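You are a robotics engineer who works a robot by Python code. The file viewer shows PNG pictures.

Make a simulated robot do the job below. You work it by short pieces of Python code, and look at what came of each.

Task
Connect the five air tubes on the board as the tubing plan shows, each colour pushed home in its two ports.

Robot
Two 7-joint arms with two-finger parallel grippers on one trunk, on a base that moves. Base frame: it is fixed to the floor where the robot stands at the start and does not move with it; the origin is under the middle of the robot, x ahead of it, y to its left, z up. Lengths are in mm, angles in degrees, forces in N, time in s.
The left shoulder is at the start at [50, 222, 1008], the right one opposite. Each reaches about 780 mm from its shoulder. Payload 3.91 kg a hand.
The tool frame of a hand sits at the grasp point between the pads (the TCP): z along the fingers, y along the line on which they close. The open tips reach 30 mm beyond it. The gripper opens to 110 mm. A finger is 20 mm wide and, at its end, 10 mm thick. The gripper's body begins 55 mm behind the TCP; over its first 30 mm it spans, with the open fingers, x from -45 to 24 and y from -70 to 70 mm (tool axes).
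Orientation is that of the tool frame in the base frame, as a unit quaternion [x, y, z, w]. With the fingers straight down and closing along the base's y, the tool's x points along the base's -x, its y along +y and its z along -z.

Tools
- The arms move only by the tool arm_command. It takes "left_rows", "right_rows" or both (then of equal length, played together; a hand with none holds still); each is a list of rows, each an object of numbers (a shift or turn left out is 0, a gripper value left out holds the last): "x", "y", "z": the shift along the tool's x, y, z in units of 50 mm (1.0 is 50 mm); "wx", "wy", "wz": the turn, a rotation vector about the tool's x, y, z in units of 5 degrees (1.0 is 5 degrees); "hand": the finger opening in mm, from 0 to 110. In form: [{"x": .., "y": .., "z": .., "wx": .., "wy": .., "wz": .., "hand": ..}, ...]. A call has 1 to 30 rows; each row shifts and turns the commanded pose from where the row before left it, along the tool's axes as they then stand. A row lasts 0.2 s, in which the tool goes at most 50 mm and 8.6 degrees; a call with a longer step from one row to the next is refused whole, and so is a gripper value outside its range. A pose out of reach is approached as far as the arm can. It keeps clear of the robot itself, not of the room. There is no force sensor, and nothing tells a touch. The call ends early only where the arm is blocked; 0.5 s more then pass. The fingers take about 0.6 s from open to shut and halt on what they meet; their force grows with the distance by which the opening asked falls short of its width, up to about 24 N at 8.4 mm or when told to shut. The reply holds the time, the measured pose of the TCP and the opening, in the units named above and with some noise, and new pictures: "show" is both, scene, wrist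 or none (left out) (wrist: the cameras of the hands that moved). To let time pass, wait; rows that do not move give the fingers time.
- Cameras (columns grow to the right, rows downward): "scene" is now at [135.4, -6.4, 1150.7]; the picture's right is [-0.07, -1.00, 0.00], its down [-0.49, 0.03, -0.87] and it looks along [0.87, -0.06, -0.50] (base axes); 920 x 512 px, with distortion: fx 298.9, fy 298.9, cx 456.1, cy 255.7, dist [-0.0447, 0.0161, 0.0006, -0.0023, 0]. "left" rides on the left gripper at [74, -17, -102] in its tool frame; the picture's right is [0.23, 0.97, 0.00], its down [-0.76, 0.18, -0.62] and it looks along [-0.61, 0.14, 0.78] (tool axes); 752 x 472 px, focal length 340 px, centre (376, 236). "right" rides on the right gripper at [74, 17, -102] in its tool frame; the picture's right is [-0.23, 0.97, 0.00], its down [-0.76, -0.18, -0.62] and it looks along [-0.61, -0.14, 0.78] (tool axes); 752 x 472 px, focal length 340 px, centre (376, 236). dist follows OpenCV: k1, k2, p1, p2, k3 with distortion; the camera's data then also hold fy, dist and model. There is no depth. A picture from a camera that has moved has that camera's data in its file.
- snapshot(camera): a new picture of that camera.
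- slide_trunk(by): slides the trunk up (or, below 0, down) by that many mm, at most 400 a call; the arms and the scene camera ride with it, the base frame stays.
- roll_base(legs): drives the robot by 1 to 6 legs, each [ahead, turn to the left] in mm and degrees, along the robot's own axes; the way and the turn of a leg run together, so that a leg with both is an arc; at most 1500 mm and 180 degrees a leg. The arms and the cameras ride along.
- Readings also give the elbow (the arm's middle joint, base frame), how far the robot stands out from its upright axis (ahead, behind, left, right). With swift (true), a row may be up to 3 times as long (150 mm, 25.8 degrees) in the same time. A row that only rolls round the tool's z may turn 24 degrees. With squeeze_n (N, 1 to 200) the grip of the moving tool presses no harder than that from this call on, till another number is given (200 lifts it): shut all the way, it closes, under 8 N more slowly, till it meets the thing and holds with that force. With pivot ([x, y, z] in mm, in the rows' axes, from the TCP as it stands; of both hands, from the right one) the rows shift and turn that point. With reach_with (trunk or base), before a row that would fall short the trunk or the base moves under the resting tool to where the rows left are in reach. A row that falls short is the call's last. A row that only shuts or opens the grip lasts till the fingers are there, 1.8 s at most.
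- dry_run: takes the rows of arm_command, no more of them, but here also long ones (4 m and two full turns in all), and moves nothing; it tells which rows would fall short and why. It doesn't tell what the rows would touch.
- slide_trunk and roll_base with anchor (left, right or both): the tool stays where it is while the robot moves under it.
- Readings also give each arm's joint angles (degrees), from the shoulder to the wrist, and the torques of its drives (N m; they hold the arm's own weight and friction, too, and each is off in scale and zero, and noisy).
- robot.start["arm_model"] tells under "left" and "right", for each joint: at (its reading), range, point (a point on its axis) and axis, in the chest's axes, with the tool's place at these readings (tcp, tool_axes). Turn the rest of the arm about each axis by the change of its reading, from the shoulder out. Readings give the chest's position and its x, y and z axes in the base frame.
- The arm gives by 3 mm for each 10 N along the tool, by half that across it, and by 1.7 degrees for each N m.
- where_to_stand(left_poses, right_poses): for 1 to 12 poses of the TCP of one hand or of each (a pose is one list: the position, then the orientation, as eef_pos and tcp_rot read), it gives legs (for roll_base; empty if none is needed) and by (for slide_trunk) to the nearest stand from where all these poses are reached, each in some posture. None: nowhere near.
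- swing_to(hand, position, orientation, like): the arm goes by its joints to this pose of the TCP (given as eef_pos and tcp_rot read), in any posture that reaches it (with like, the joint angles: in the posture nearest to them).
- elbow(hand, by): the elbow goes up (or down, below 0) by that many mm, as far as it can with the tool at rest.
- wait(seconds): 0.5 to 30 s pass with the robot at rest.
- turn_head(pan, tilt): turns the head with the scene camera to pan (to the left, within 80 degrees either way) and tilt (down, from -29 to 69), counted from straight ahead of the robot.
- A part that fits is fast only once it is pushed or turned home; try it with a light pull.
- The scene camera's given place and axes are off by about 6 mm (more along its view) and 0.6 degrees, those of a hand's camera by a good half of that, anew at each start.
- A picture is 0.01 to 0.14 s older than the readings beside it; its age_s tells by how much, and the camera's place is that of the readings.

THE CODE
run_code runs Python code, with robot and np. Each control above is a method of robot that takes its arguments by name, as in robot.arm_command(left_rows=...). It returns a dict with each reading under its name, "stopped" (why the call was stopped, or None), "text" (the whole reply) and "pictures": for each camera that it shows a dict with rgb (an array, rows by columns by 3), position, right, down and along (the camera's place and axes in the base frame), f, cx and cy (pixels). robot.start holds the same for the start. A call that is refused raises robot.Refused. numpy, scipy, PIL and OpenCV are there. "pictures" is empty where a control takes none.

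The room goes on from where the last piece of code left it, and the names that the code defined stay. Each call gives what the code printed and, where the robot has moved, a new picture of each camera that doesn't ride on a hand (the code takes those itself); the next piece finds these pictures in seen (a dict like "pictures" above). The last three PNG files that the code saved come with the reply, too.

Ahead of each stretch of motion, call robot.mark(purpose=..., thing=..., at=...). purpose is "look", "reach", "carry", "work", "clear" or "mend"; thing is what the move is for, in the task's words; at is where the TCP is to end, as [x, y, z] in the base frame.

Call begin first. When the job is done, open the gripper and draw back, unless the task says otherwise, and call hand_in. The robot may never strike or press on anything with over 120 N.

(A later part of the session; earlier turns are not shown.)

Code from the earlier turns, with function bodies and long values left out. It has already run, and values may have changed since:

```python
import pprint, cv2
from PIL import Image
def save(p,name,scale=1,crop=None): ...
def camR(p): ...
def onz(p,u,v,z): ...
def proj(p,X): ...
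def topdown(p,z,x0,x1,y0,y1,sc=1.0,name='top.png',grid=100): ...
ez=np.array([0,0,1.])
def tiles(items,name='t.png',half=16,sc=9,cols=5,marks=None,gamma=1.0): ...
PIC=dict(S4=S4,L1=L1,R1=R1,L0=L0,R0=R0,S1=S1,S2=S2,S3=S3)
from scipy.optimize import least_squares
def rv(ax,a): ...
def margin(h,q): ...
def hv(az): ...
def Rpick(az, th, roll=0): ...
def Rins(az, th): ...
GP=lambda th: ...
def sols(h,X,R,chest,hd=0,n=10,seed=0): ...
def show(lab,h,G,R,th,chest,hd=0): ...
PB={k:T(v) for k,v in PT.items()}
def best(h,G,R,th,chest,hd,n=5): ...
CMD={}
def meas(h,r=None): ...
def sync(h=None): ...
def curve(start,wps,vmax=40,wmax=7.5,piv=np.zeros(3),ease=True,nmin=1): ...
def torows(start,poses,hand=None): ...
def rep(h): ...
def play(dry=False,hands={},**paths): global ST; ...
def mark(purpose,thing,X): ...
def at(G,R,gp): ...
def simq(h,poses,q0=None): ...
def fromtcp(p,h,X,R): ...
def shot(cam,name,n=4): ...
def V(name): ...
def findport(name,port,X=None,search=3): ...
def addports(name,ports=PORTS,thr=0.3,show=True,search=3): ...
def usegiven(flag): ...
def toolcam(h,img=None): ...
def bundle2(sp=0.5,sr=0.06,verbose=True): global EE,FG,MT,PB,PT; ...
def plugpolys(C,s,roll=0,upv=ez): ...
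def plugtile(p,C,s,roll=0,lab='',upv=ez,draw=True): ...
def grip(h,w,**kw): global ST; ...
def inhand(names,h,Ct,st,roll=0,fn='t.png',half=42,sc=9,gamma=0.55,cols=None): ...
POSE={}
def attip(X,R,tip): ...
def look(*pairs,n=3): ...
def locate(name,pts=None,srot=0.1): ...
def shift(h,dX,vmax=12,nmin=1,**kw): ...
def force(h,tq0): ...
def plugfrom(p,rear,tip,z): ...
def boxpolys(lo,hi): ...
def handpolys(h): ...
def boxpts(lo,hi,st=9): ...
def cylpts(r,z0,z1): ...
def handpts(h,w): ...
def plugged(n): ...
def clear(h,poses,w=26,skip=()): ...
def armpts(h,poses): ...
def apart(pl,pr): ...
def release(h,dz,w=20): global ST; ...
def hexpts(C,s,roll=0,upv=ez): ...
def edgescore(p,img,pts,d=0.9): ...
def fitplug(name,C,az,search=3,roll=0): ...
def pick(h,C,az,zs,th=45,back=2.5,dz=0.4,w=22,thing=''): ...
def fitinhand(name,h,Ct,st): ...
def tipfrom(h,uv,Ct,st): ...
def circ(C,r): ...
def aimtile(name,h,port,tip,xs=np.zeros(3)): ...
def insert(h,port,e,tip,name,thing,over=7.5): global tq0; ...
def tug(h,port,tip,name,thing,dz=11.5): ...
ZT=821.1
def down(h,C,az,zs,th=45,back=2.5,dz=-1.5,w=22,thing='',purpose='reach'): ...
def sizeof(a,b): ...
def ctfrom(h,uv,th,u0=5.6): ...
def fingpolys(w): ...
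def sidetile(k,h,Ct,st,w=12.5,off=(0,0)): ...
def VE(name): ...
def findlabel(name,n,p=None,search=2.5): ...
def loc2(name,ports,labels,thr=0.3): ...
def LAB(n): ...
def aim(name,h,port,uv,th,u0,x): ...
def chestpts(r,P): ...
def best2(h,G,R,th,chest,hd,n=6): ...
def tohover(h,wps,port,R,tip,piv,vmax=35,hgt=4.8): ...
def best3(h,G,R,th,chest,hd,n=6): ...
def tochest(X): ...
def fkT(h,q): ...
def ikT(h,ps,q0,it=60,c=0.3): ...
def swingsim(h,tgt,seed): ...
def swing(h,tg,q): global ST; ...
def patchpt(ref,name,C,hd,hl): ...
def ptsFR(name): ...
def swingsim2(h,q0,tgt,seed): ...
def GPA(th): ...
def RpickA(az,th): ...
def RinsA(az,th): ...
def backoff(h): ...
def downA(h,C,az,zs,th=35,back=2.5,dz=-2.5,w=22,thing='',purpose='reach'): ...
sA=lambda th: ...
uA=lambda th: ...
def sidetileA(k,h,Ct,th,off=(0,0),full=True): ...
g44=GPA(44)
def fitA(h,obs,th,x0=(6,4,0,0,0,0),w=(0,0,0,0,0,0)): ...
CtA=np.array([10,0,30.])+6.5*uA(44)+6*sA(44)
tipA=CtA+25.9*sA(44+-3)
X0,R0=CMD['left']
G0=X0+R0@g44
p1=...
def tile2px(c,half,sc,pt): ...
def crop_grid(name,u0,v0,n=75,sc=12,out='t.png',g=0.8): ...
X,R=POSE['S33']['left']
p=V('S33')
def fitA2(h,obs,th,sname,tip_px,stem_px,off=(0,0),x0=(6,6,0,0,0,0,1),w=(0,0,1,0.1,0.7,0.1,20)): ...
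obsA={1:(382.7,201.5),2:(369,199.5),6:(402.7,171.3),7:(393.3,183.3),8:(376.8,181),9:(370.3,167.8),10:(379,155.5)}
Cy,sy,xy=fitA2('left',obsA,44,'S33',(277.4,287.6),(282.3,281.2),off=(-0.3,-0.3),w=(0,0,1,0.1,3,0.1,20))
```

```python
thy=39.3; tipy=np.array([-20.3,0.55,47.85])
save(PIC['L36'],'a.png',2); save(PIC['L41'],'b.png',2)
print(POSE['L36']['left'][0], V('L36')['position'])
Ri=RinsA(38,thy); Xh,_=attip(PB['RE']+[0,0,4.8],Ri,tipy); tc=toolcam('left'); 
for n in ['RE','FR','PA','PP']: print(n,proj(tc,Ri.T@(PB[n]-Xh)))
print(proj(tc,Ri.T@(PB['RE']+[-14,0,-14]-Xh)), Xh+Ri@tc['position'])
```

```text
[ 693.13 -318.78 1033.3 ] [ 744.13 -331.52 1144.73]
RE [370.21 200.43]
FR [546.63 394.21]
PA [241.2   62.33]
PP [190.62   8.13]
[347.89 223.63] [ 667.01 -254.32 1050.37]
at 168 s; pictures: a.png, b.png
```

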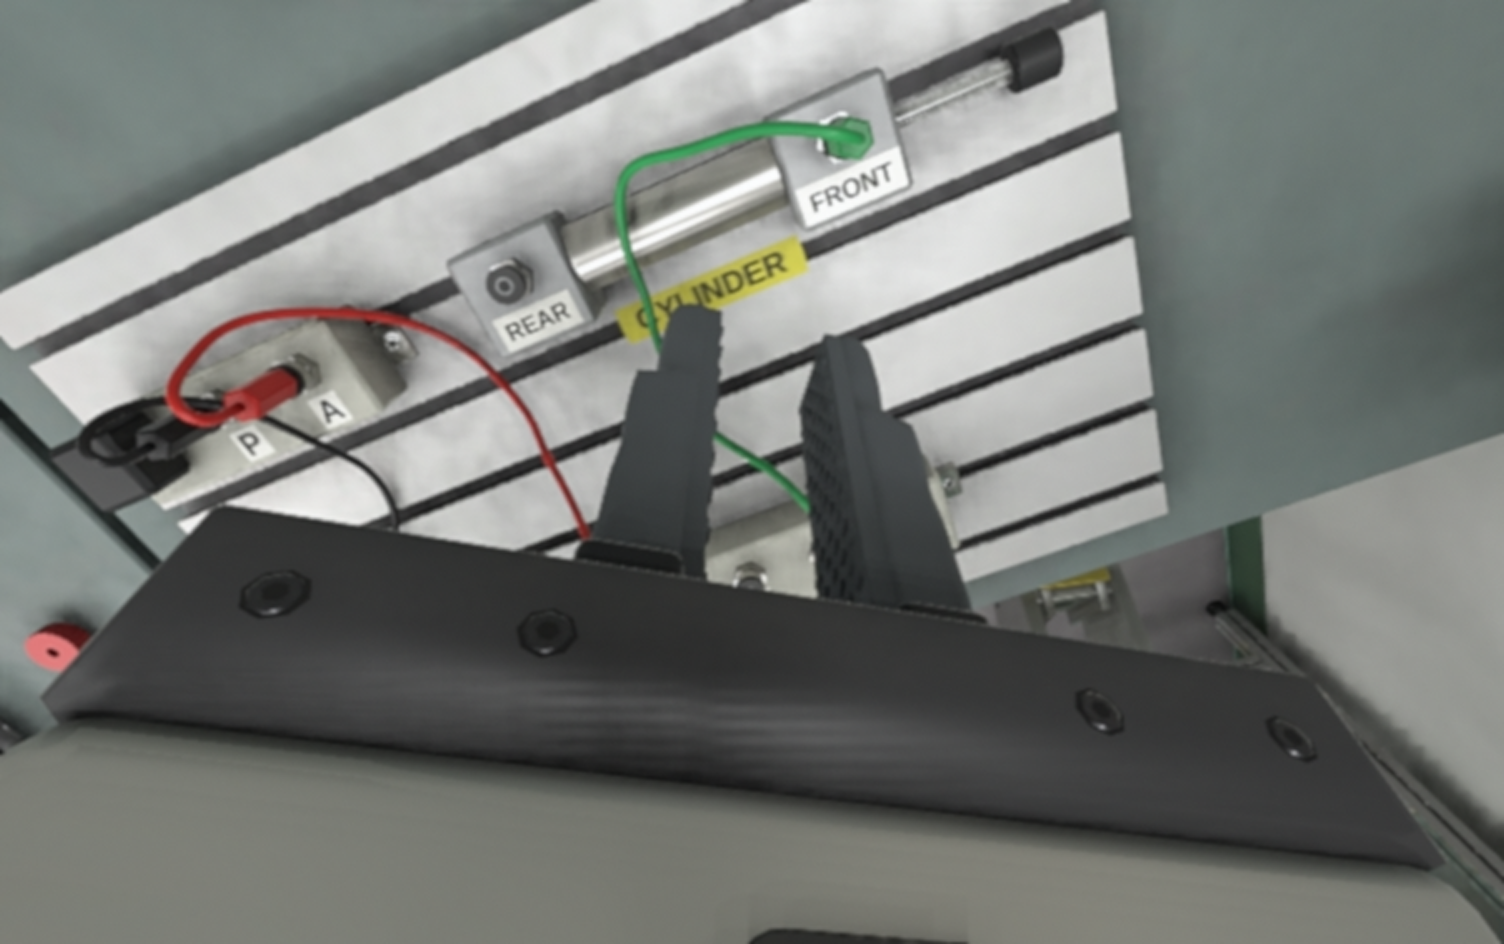

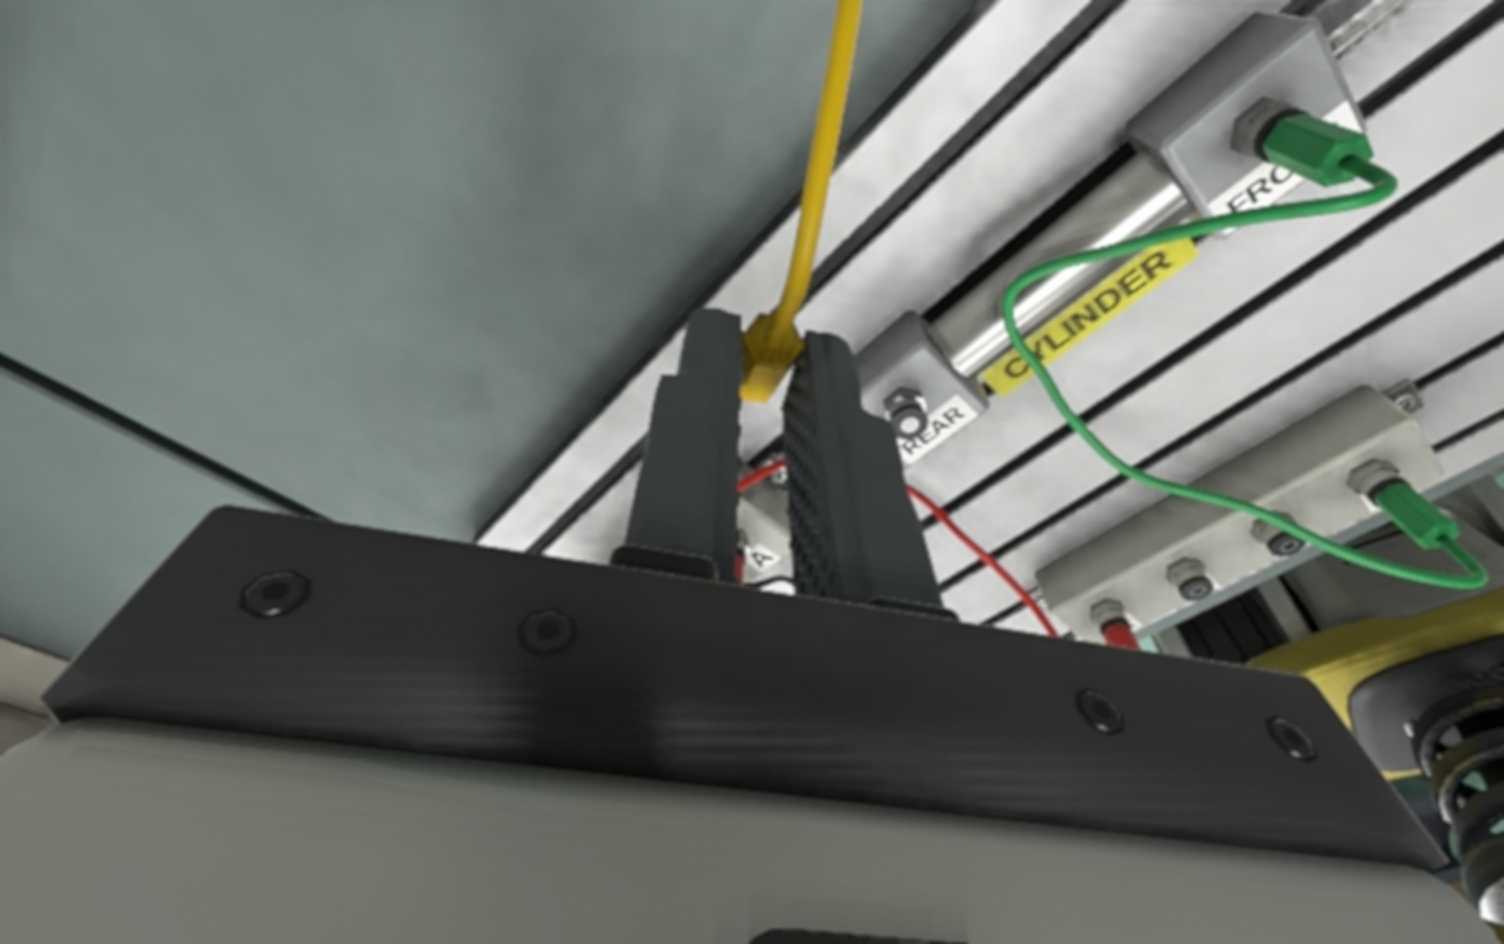

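```python
x36=loc2('L36',['RE','P'],['PA','PP'])
x41=loc2('L41',['RE','P','A'],['PA'])
def shifted(name,x):
    p=V(name); q=dict(p); q['position']=p['position']+x[:3]; R=rv(np.array([1,0,0.]),np.radians(x[3]))@rv(np.array([0,1,0.]),np.radians(x[4]))@rv(ez,np.radians(x[5]))@camR(p); q['right'],q['down'],q['along']=R.T; return q
xa=loc2('L36',[],['PA','PP']); q36=shifted('L36',xa); o=findport('L36','RE'); print('RE from L36',onz(q36,*o[0],882.0))
topdown(q36,868,690,750,-270,-200,12,'t.png',10); topdown(q36,882,710,735,-248,-222,30,'t2.png',5);
```

```text
RE [ 0.41 -0.39] 0.05 | P [-6.74  6.91] 0.03 | lab PA [ 0.64 -0.49] 22 | lab PP [ 0.89 -0.3 ] 20 | 
L36 shift [-1.18 -2.04 -1.7 ] rot [ 0.54 -0.81  0.99] sd [0.46 0.41 0.44] res [ 0.07  2.09  1.89 -2.9  -0.89  0.44 -0.81 -0.24]
RE [1.33 0.61] 0.01 | P [3.41 0.85] 0.43 | A [3.06 1.06] 0.4 | lab PA [2.18 0.29] 13 | 
L41 shift [-0.93 -0.6   0.28] rot [0.04 0.05 0.1 ] sd [0.59 0.46 0.72] res [-0.15 -0.17  0.23  0.23]
lab PA [ 0.64 -0.49] 22 | lab PP [ 0.89 -0.3 ] 20 | 
L36 shift [-0.55  0.43 -0.07] rot [0.   0.02 0.04] sd [0.57 0.79 0.95] res [-0.18 -0.06  0.18  0.08]
RE from L36 [ 722.55 -235.12  882.  ]
at 168 s; pictures: t.png, t2.png
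```

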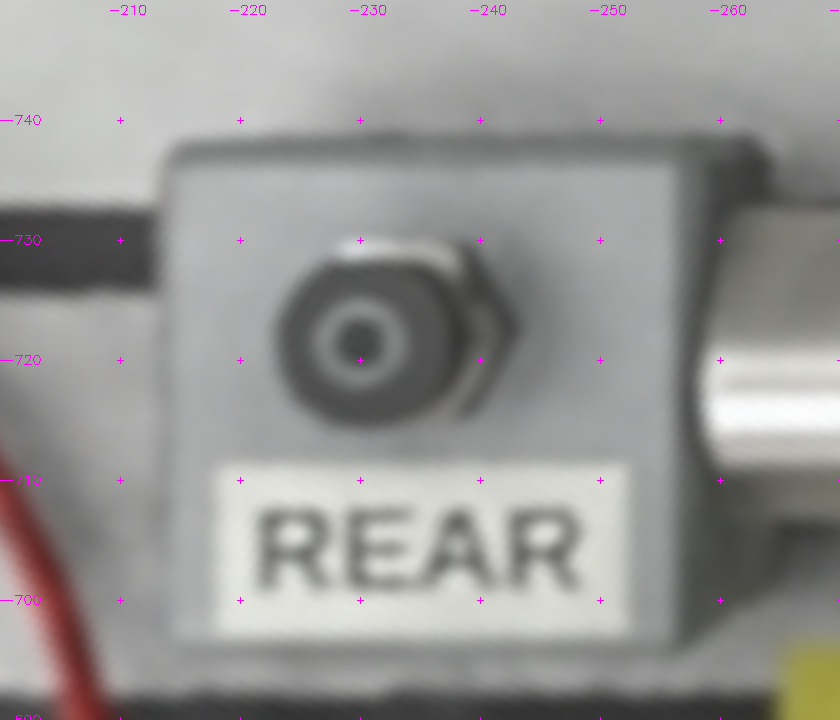

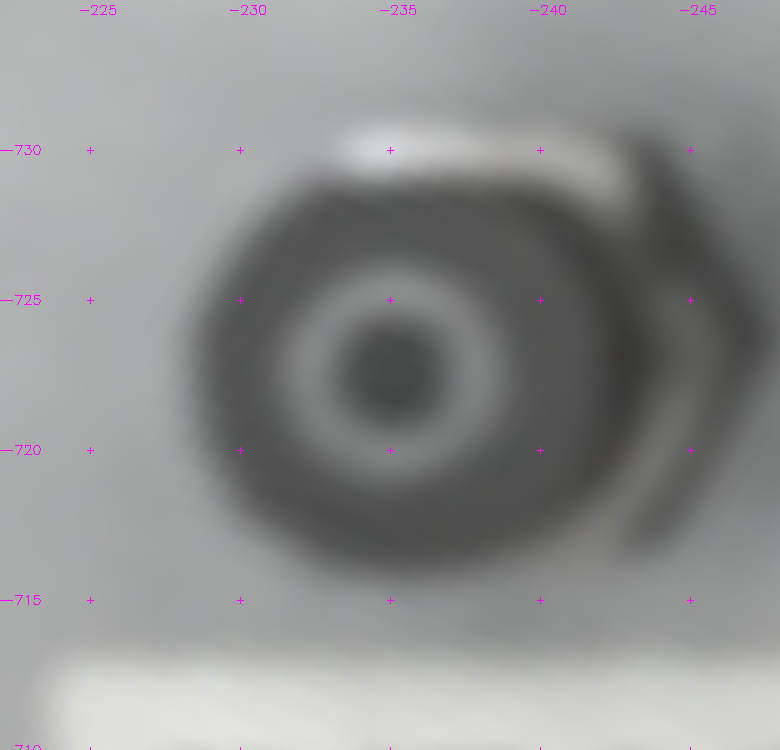

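```python
PB['RE']=np.array([722.55,-235.12,882.0]); Ri=RinsA(38,thy)
ps=tohover('left',[at([748,-242,962],Rpick(5,34),g44)],'RE',Ri,tipy,g44)
print(simq('left',ps+[attip(PB['RE']+[0,0,-20],Ri,tipy)])[::3]); clear('left',ps+[attip(PB['RE']+[0,0,-14],Ri,tipy)],13)
mark('carry','yellow tube, first end to cylinder REAR',ps[-1][0]); play(left=ps); look(('left','L42'),('scene','S34'),n=5)
save(PIC['L42'],'a.png',2)
```

```text
[[ 114   46 -105   90  -74   91   -1   24    0    0  630  -18 1163]
 [ 115   54 -103  106  -81   85   24   30    0    0  607   20 1153]
 [ 114   61 -100  120  -92   82   53   24    0    0  589   44 1140]
 [ 113   61 -100  132 -105   87   84   12    0    0  590   44 1138]
 [ 117   49 -108  137 -112   98  115    7    0    0  618    0 1165]
 [ 123   32 -121  134 -106  103  144   10    0    0  635  -79 1213]
 [ 123   27 -126  133 -106  101  150   11    0    0  640 -100 1215]
 [ 116   27 -127  132 -112  102  154   12    0    0  656 -107 1185]]
left clear {'body': [(43.3, 'plugFR', 21), (60.6, 'FR', 21), (60.6, 'plugZ', 21)], 'fing': [(5.1, 'RE', 21), (19.3, 'cyl', 21), (50.2, 'board', 21)]}
left TCP [ 704.92 -251.01  933.  ] err [ 1.75 -1.44  0.18] [ 0.02 -0.04 -0.26] w 12.0 q [ 118.   29. -123.  132. -109.  104.  150.] elbow [ 651.  -97. 1194.]
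t 172.9 chest [ 281.18 -365.54 1077.  ]
L42 given-vs-tcp [-1.45 -0.32 -0.75] [-0.05  0.01 -0.02]
at 173 s; pictures: scene, a.png
```

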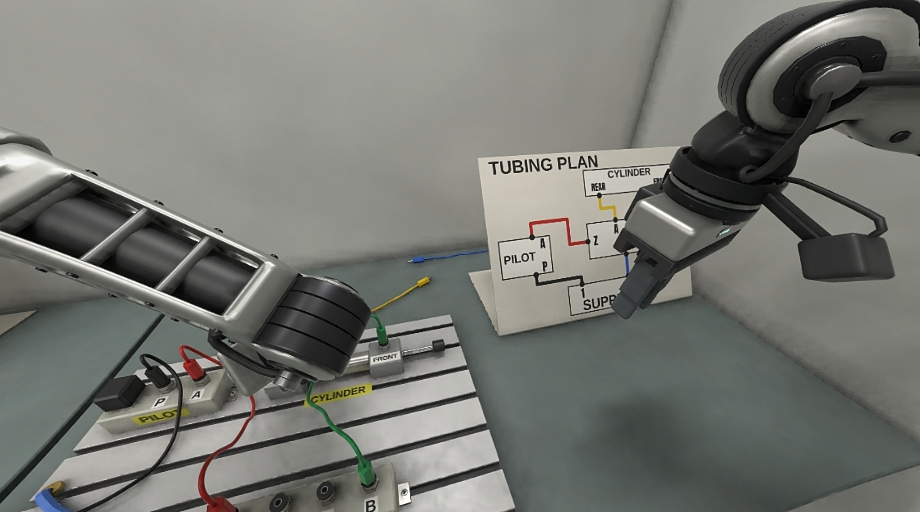

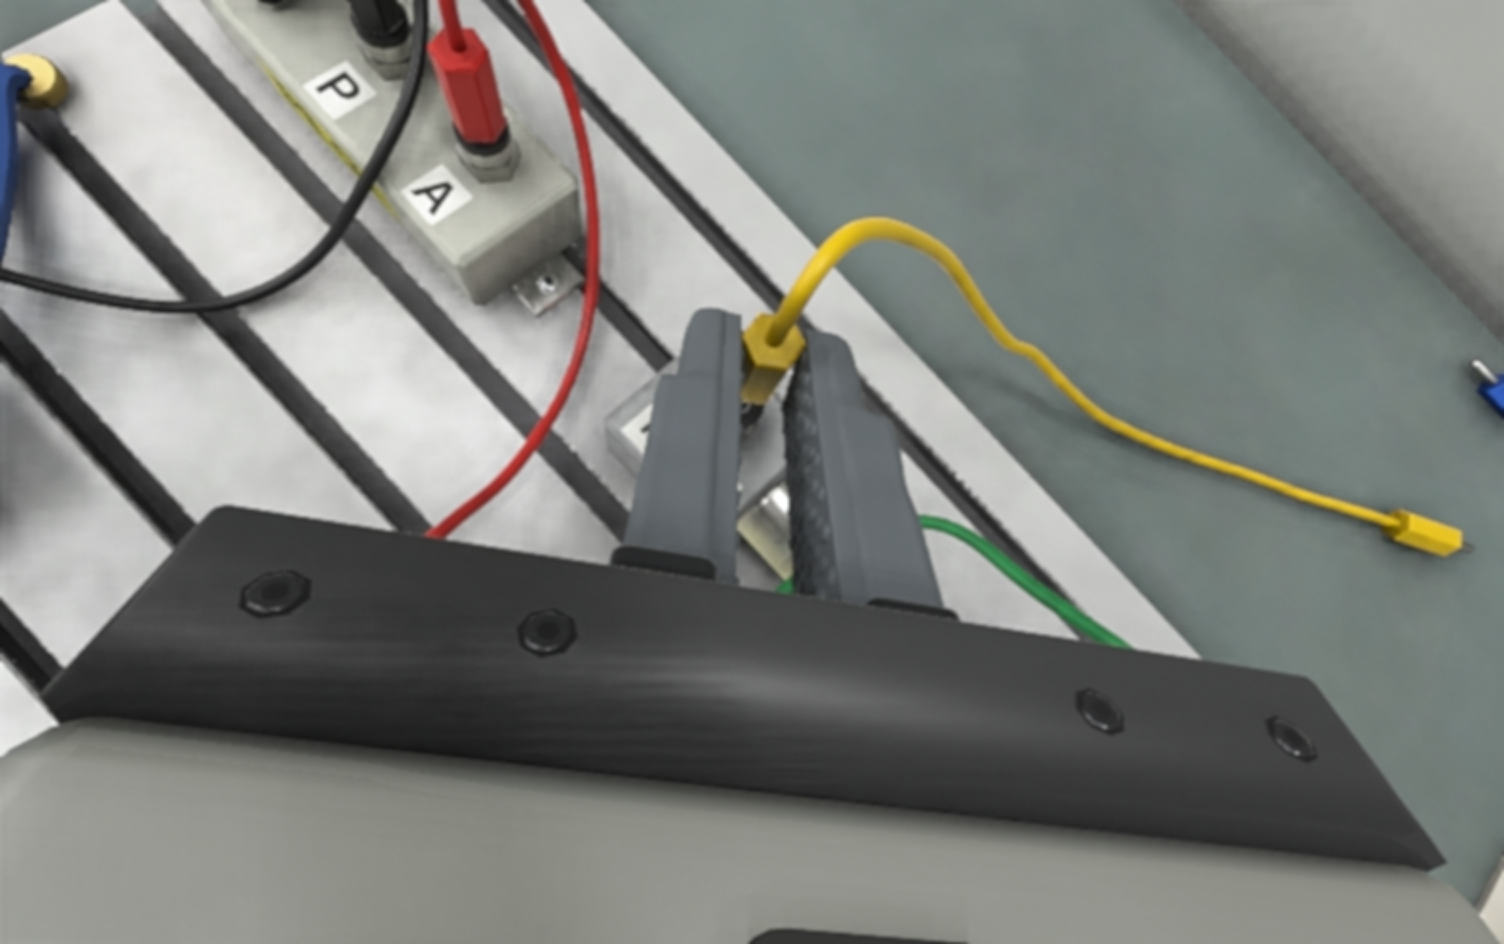

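```python
x=loc2('L42',[],['PA','PP'])
q42=shifted('L42',x)
a=topdown(q42,868,690,745,-260,-200,12,None,10); b=topdown(q36,868,690,745,-260,-200,12,None,10)
Image.fromarray(np.hstack([a,b])).save('t.png')
X,R=POSE['L42']['left']; print('offset',X+x[:3]+R@tipy-PB['RE'])
t=aimtile('L42','left','RE',tipy,x[:3]); t2=plugtile(V('L42'),X+R@Cy,R@sy,xy[5],'m',upv=R@uA(thy))
tiles([t,t2],'t2.png',half=36,sc=11,cols=2,gamma=0.6)
```

```text
lab PA [ 1.45 -0.8 ] 35 | lab PP [-2.22 -0.53] 28 | 
L42 shift [-0.51  2.43 -2.34] rot [ 0.07  0.02 -0.57] sd [0.4  0.54 0.73] res [-2.43  1.66  2.38 -1.69]
offset [1.34 0.92 2.66]
at 173 s; pictures: t.png, t2.png
```

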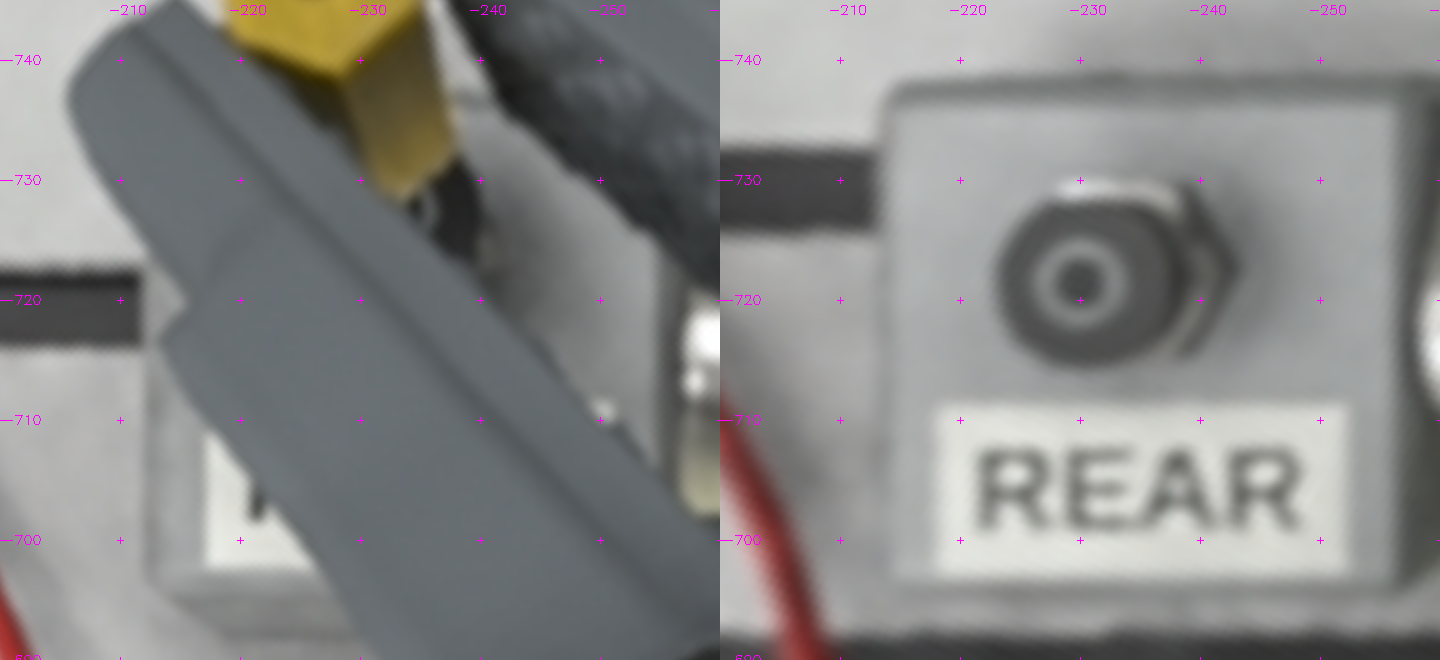

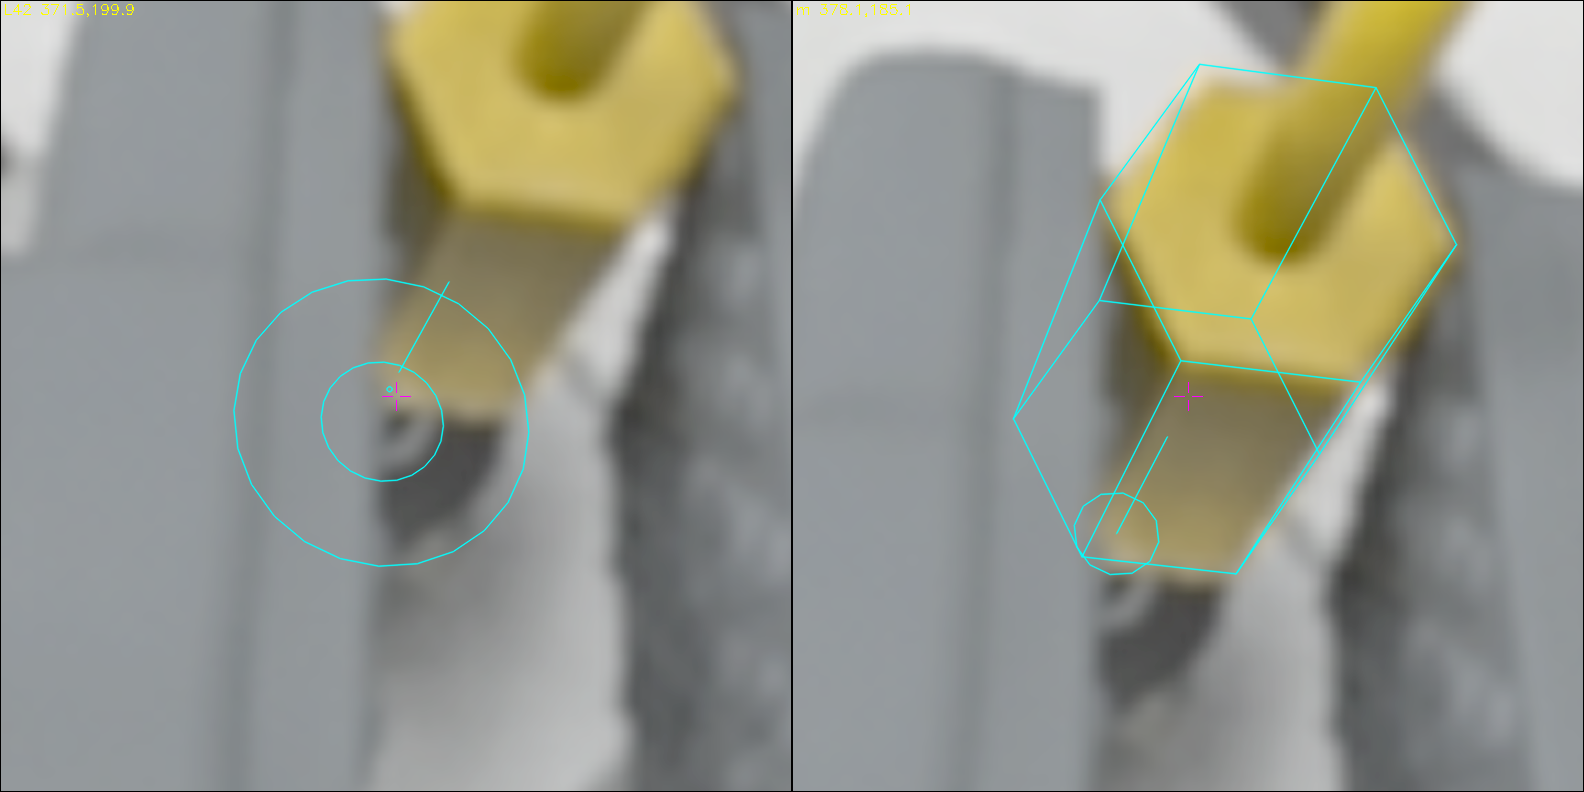

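```python
oA=findlabel('L42','PA')
pts={'PA':(LAB('PA'),oA[0]),'PP':patchpt(q36,'L42',LAB('PP'),6,6),'RE':(PB['RE'],np.array([368.5,200.35]))}
pts['R']=(np.array([697.1,-217.8,868]),proj(q42,[697.5,-217.1,868]))
x=locate('L42',pts)
tipy2=tipy+0.5*uA(thy)
X,R=POSE['L42']['left']; e=X+x[:3]+R@tipy2-PB['RE']; print('offset',e)
tiles([aimtile('L42','left','RE',tipy2,x[:3])],'t2.png',half=26,sc=15,cols=1,gamma=0.6)
```

```text
patch [703.79 -95.46 867.96] [ 1.48 -0.39] 0.96 | L42 shift [-0.92  1.1  -0.57] rot [-0.02  0.03  0.1 ] sd [0.33 0.28 0.35] res [-0.31 -0.05  0.06  0.24  0.22  0.31 -0.01 -0.51]
offset [ 0.54 -0.72  4.43]
at 173 s; pictures: t2.png
```

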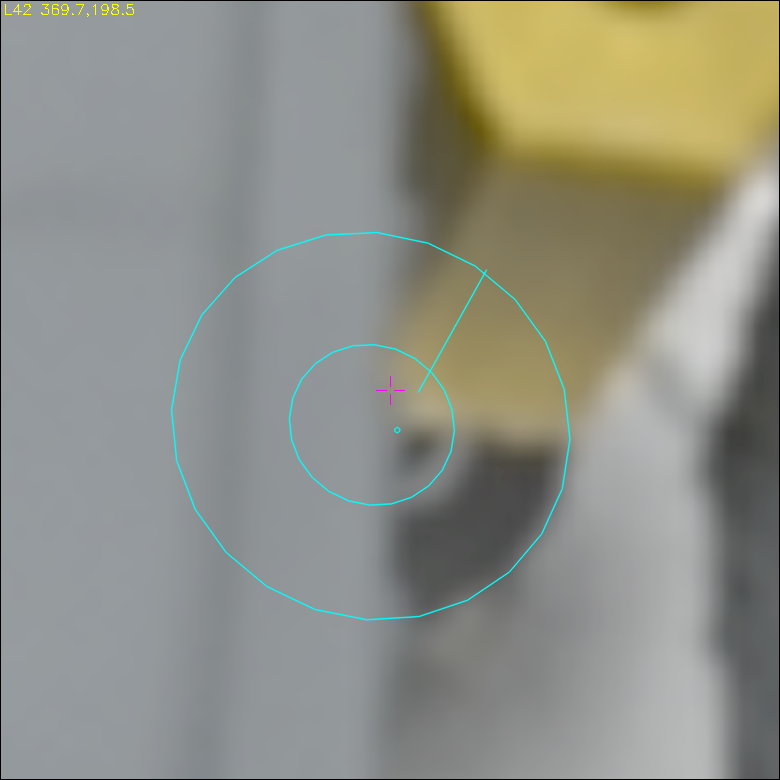

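```python
e=np.array([0.45,-0.55,4.5])
insert('left','RE',e,tipy2,'L43','yellow tube, push home in cylinder REAR',over=7.0)
x=locate('L43',{'PA':patchpt(q36,'L43',LAB('PA'),6,6),'PP':patchpt(q36,'L43',LAB('PP'),6,6)})
X,R=POSE['L43']['left']; print('tip',X+x[:3]+R@tipy2-PB['RE'])
tiles([(V(k),378,186,k) for k in('L42','L43')],'t2.png',half=40,sc=9,cols=2,gamma=0.7)
```

```text
left TCP [ 703.54 -250.    913.8 ] err [ 0.83 -0.99  6.08] [ 0.48 -1.04 -0.09] w 12.0 q [ 115.   27. -125.  132. -112.  104.  154.] elbow [ 657. -107. 1181.]
t 175.1 chest [ 280.3  -365.45 1077.6 ]
L43 given-vs-tcp [ 0.19 -0.14 -0.82] [-0.03 -0.02 -0.02]
tip read [  0.84  -0.39 -13.74] F [ -1.81   0.06 -16.42]
patch [ 703.96 -135.22  867.97] [1.14 0.48] 0.96 | patch [703.79 -95.46 867.96] [1.13 0.81] 0.95 | L43 shift [-0.82  0.26 -0.9 ] rot [-0.02  0.02  0.01] sd [0.39 0.52 0.68] res [-0.08 -0.04  0.06  0.06]
tip [  0.02  -0.13 -14.65]
at 175 s; pictures: scene, t2.png
```

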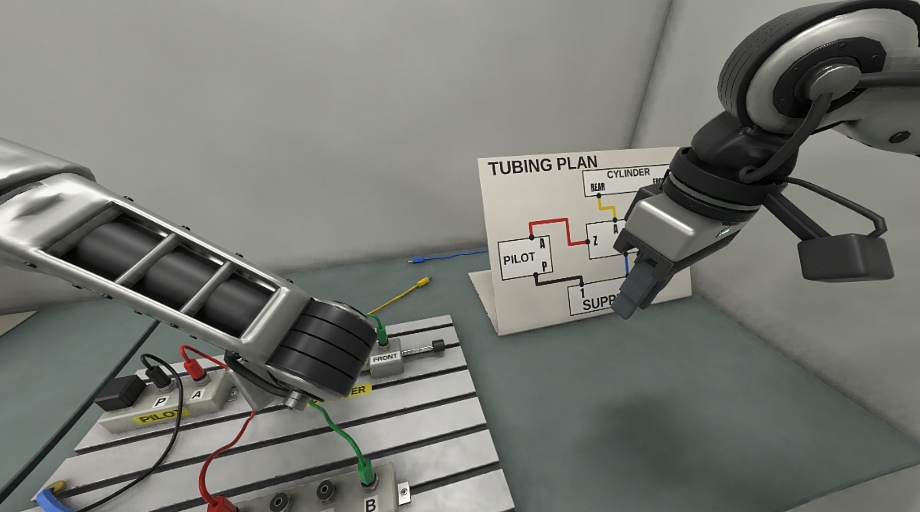

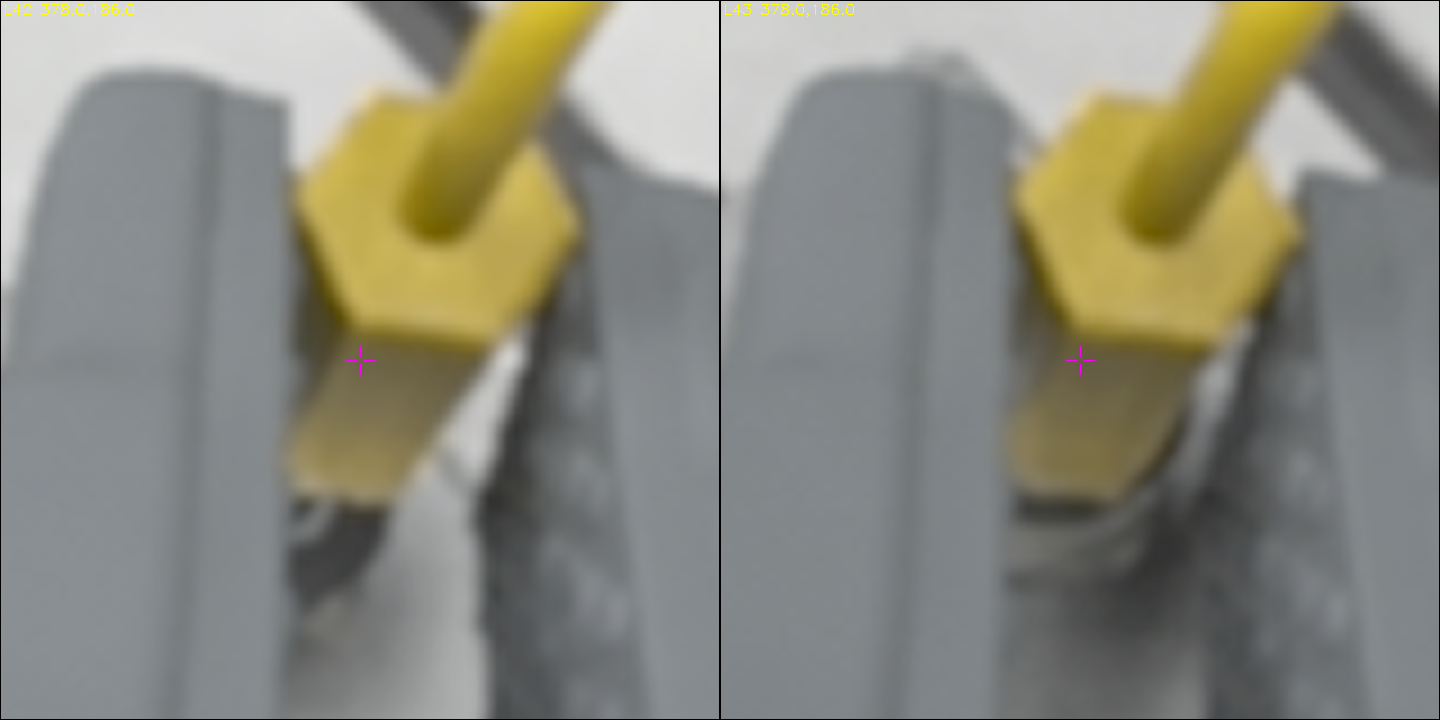

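```python
tug('left','RE',tipy2,'L44','yellow tube in cylinder REAR',dz=9.0)
x=locate('L44',{'PA':patchpt(q36,'L44',LAB('PA'),6,6),'PP':patchpt(q36,'L44',LAB('PP'),6,6)})
X,R=POSE['L44']['left']; print('tip',X+x[:3]+R@tipy2-PB['RE'])
tiles([(V(k),378,186,k) for k in('L43','L44')],'t2.png',half=40,sc=9,cols=2,gamma=0.7)
q=shifted('L44',x); topdown(q,ZT+5.75,840,960,-540,-400,6,'t.png',20);
```

```text
left TCP [ 703.82 -250.3   913.4 ] err [ 1.11 -1.29 -3.32] [-0.09  0.11 -0.33] w 12.0 q [ 115.   28. -125.  132. -112.  104.  152.] elbow [ 655. -100. 1181.]
t 176.0 chest [ 281.98 -364.86 1077.2 ]
L44 given-vs-tcp [1.63 0.06 0.33] [-0.01 -0.05 -0.04]
tip read [  0.26  -1.23 -14.68] F [-3.11 -0.53  7.84]
patch [ 703.96 -135.22  867.97] [ 0.51 -1.03] 0.97 | patch [703.79 -95.46 867.96] [ 0.54 -0.98] 0.95 | L44 shift [-0.47  0.93  0.03] rot [0.01 0.01 0.01] sd [0.38 0.51 0.67] res [-0.04 -0.06  0.02  0.05]
tip [ -0.21  -0.3  -14.65]
at 176 s; pictures: scene, t2.png, t.png
```

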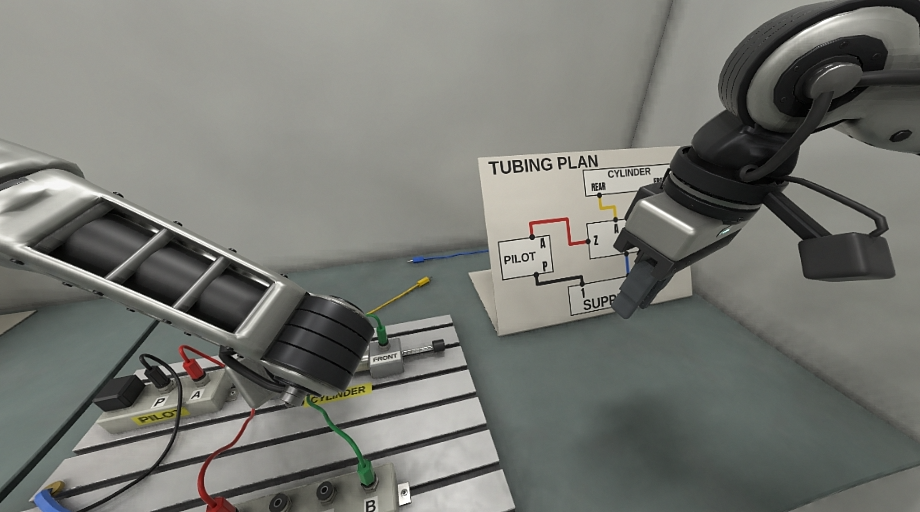

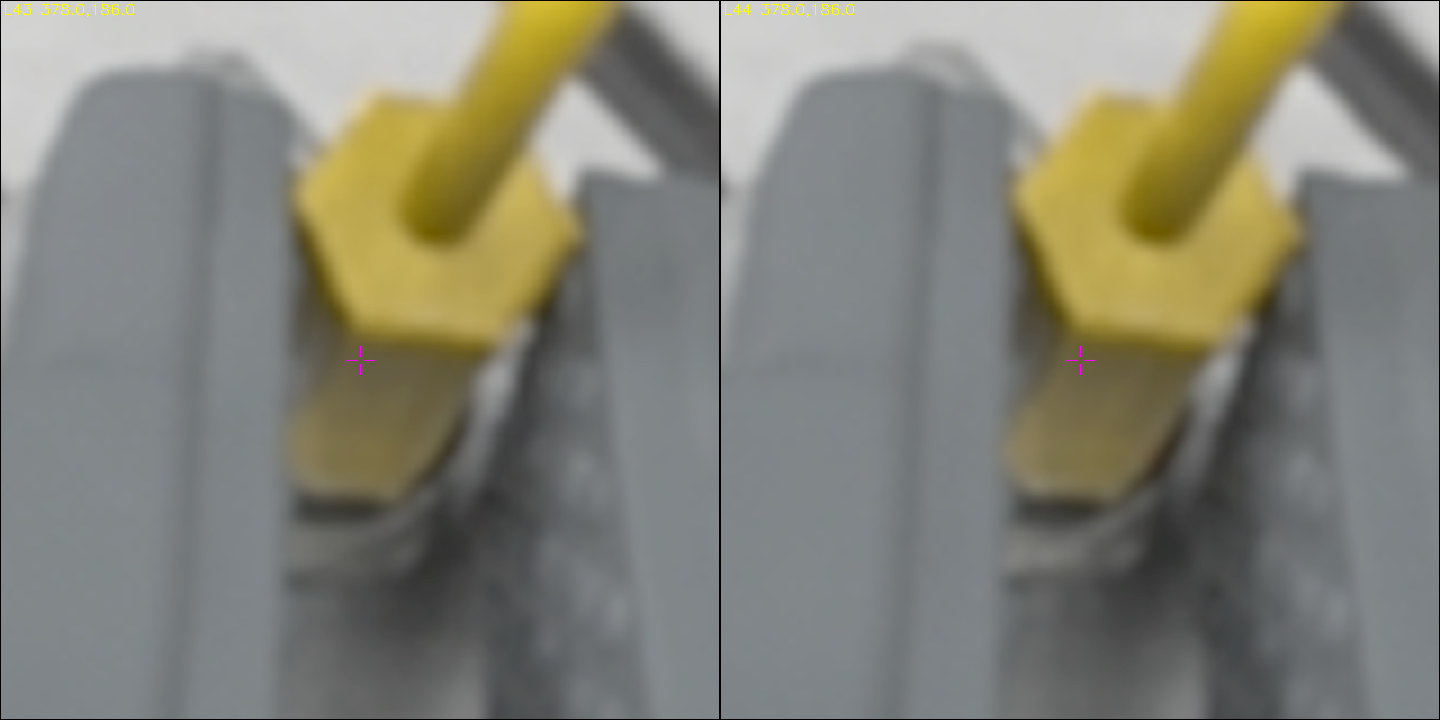

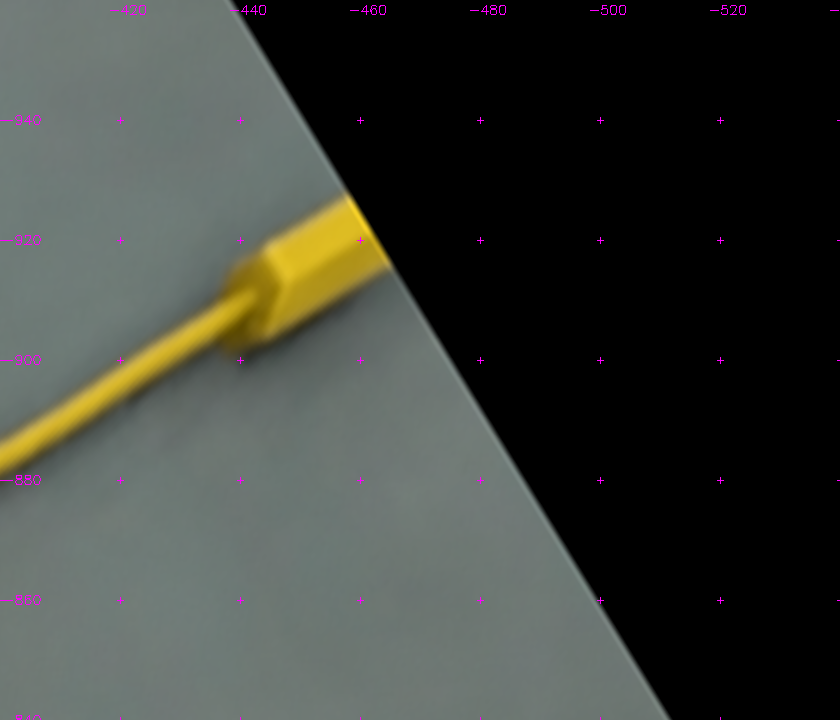

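```python
plugged('RE')
def plugcloud(C,az,stem=True):
    s=hv(az); P=hexpts(C,s); pts=[]
    for t in np.linspace(0,1,25):
        ring=P[:6]*t+P[6:]*(1-t); pts+= [ring,(ring+np.roll(ring,1,0))/2]
    if stem:
        n=np.cross(ez,s)
        for t in np.linspace(12,25.9,15): pts.append(np.array(C)+t*s+2*np.array([n,-n,ez]))
    n=np.cross(ez,s)
    for t in np.linspace(12,30,10): pts.append(np.array(C)-t*s+2*np.array([n,-n,ez]))
    return np.vstack(pts)
def fingergap(pose,w,cloud):
    X,R=pose; P=(cloud-X)@R; out=[]
    for sg in (1,-1):
        Q=P*[1,sg,1]; lo=np.array([-10,w/2,-30]); hi=np.array([10,w/2+10,30]); d=np.maximum(lo-Q,Q-hi); out.append((np.linalg.norm(np.maximum(d,0),axis=1)+np.minimum(d.max(1),0)).min())
    return np.round(out,1)
def wallmax(h,pose,w):
    X,R=pose; b,f=handpts(h,w); return round((X+b@R.T)[:,0].max(),1),round((X+f@R.T)[:,0].max(),1),round((X+b@R.T)[:,2].min()-ZT,1)
Cb=np.array([1006,-456.5,ZT+5.75]); cl=plugcloud(Cb,90)
for az in (-48,-52,-56,-60):
  for th in (45,52):
    for s0,y0,w in ((0,0,29),(2,0,28),(2,1,28)):
        R=Rpick(az,th); G=Cb-s0*hv(az)-y0*hv(az+90); G[2]=ZT+5; po=at(G,R,GP(th)); print(az,th,s0,y0,w,'gap',fingergap(po,w,cl),'wall',wallmax('left',po,w))
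print(Rpick(-50,45)[:,1])
```

```text
-48 45 0 0 29 gap [1.5 1.5] wall (np.float64(1025.0), np.float64(1033.7), np.float64(45.0))
-48 45 2 0 28 gap [1. 1.] wall (np.float64(1023.6), np.float64(1032.0), np.float64(45.0))
-48 45 2 1 28 gap [2. 0.] wall (np.float64(1022.9), np.float64(1031.2), np.float64(45.0))
-48 52 0 0 29 gap [1.5 1.5] wall (np.float64(1018.3), np.float64(1032.4), np.float64(33.0))
-48 52 2 0 28 gap [1.4 1. ] wall (np.float64(1017.0), np.float64(1030.7), np.float64(33.0))
-48 52 2 1 28 gap [2.2 0. ] wall (np.float64(1016.2), np.float64(1030.0), np.float64(33.0))
-52 45 0 0 29 gap [1.9 1.9] wall (np.float64(1029.5), np.float64(1034.0), np.float64(45.0))
-52 45 2 0 28 gap [1.4 1.4] wall (np.float64(1028.3), np.float64(1032.4), np.float64(45.0))
-52 45 2 1 28 gap [2.4 0.4] wall (np.float64(1027.5), np.float64(1031.6), np.float64(45.0))
-52 52 0 0 29 gap [1.9 1.9] wall (np.float64(1023.4), np.float64(1032.9), np.float64(33.0))
-52 52 2 0 28 gap [2.2 1.4] wall (np.float64(1022.1), np.float64(1031.3), np.float64(33.0))
-52 52 2 1 28 gap [2.9 0.4] wall (np.float64(1021.3), np.float64(1030.5), np.float64(33.0))
-56 45 0 0 29 gap [2.3 2.3] wall (np.float64(1033.9), np.float64(1034.2), np.float64(45.0))
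-56 45 2 0 28 gap [2.1 1.8] wall (np.float64(1032.8), np.float64(1032.7), np.float64(45.0))
-56 45 2 1 28 gap [3.  0.8] wall (np.float64(1032.0), np.float64(1031.9), np.float64(45.0))
-56 52 0 0 29 gap [2.4 2.3] wall (np.float64(1028.3), np.float64(1033.2), np.float64(33.0))
-56 52 2 0 28 gap [2.9 1.8] wall (np.float64(1027.2), np.float64(1031.7), np.float64(33.0))
-56 52 2 1 28 gap [3.6 0.8] wall (np.float64(1026.4), np.float64(1030.8), np.float64(33.0))
-60 45 0 0 29 gap [2.8 2.8] wall (np.float64(1038.2), np.float64(1034.3), np.float64(45.0))
-60 45 2 0 28 gap [2.8 2.2] wall (np.float64(1037.2), np.float64(1032.9), np.float64(45.0))
-60 45 2 1 28 gap [3.6 1.3] wall (np.float64(1036.3), np.float64(1032.0), np.float64(45.0))
-60 52 0 0 29 gap [3.1 2.7] wall (np.float64(1033.2), np.float64(1033.4), np.float64(33.0))
-60 52 2 0 28 gap [3.6 2.2] wall (np.float64(1032.2), np.float64(1031.9), np.float64(33.0))
-60 52 2 1 28 gap [4.4 1.3] wall (np.float64(1031.3), np.float64(1031.1), np.float64(33.0))
[-0.77 -0.64  0.  ]
at 176 s; pictures: none, as the robot has not moved
```

```python
Rb=Rpick(-56,53); gb=GP(53)
X,R=CMD['left']; st=(X+[0,0,-2.6],R); sv=CMD['left']; CMD['left']=st
b=backoff('left'); CMD['left']=sv
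Gh=np.array([990,-442,ZT+52])
ps=curve(st,b+[at([725,-275,990],Rpick(25,48),gb),at([850,-370,985],Rpick(-22,48),gb),at(Gh,Rb,gb)],vmax=40,piv=gb)
fin=at([1005,-455,ZT+3],Rb,gb)
print(len(ps)); print(simq('left',ps+[fin])[::2]); print(simq('left',ps+[fin])[-1]); clear('left',ps,26); apart(ps,[CMD['right']])
print(np.array([X+R@gb for X,R in ps]).round())
```

```text
17
[[ 118   26 -124  133 -108  103  154   11    0    0  652 -110 1197]
 [ 131   25 -121  133  -98   99  145   11    0    0  620 -106 1250]
 [ 132   33 -117  132 -104   93  125   12    0    0  613  -65 1242]
 [ 126   39 -113  129 -113   86  108   15    0    0  622  -42 1212]
 [ 118   42 -108  122 -119   76   90   22    0    0  631  -31 1182]
 [ 111   43 -104  111 -121   62   70   33    0    0  641  -31 1154]
 [ 101   41 -101   96 -116   44   47   46    0    0  655  -44 1118]
 [  91   34  -98   75  -96   31   10   49    0    0  671  -79 1077]
 [  82   26  -88   57  -78   33  -22   49    0    0  676 -116 1037]]
[  75   18  -83   42  -74   33  -35   40    0    0  674 -156 1006]
left clear {'body': [(24.4, 'wall', 16), (50.1, 'plugFR', 0), (62.5, 'plugZ', 0)], 'fing': [(5.8, 'plugRE', 0), (20.2, 'wall', 16), (20.6, 'RE', 0)]}
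apart [179 170 174 186 198 208 217 221 225 233 244 261 284 307 333 350 359]
[[ 709. -244.  905.]
 [ 697. -256.  930.]
 [ 707. -265.  965.]
 [ 723. -273.  989.]
 [ 736. -284.  990.]
 [ 751. -296.  990.]
 [ 768. -309.  989.]
 [ 787. -325.  989.]
 [ 808. -341.  988.]
 [ 831. -357.  986.]
 [ 855. -373.  984.]
 [ 881. -388.  973.]
 [ 909. -403.  953.]
 [ 935. -416.  929.]
 [ 960. -428.  904.]
 [ 980. -437.  883.]
 [ 990. -442.  873.]]
at 176 s; pictures: none, as the robot has not moved
```

```python
mark('clear','yellow tube in cylinder REAR',ps[1][0]); release('left',-2.6)
ps=curve(CMD['left'],backoff('left')+[at([725,-275,990],Rpick(25,48),gb),at([850,-370,985],Rpick(-22,48),gb),at(Gh,Rb,gb)],vmax=40,piv=gb)
mark('reach','blue tube, near end',ps[-1][0])
play(left=ps,hands={'left':[20]*4+[26]*(len(ps)-4)}); look(('left','L45'),('scene','S35'),n=5)
save(PIC['L45'],'a.png',2)
Cb,azb=fitplug('L45',[1006,-456.5,ZT+5.75],90,search=4)
topdown(V('L45'),ZT,960,1050,-520,-400,9,'t.png',10);
tiles([plugtile(V('L45'),Cb,hv(azb),0,'L45')],'t2.png',half=45,sc=9,cols=1,gamma=0.7)
```

```text
left TCP [ 702.37 -248.3   915.3 ] err [-0.34  0.71  1.18] [-0.13 -0.04 -0.22] w 19.8 q [ 115.   28. -125.  132. -112.  104.  152.] elbow [ 655. -100. 1183.]
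left TCP [ 982.13 -428.38  892.9 ] err [ 2.16 -1.25 -0.24] [ 0.07 -0.03  0.14] w 26.2 q [ 86.  26. -97.  55. -68.  30. -25.] elbow [ 676. -120. 1052.]
t 180.6 chest [ 281.53 -364.81 1077.4 ]
L45 given-vs-tcp [0.87 0.39 0.7 ] [-0.12 -0.08  0.21]
L45 C [1006.8  -457.55  826.85] az 90.7 score 4.8
at 181 s; pictures: scene, a.png, t.png, t2.png
```

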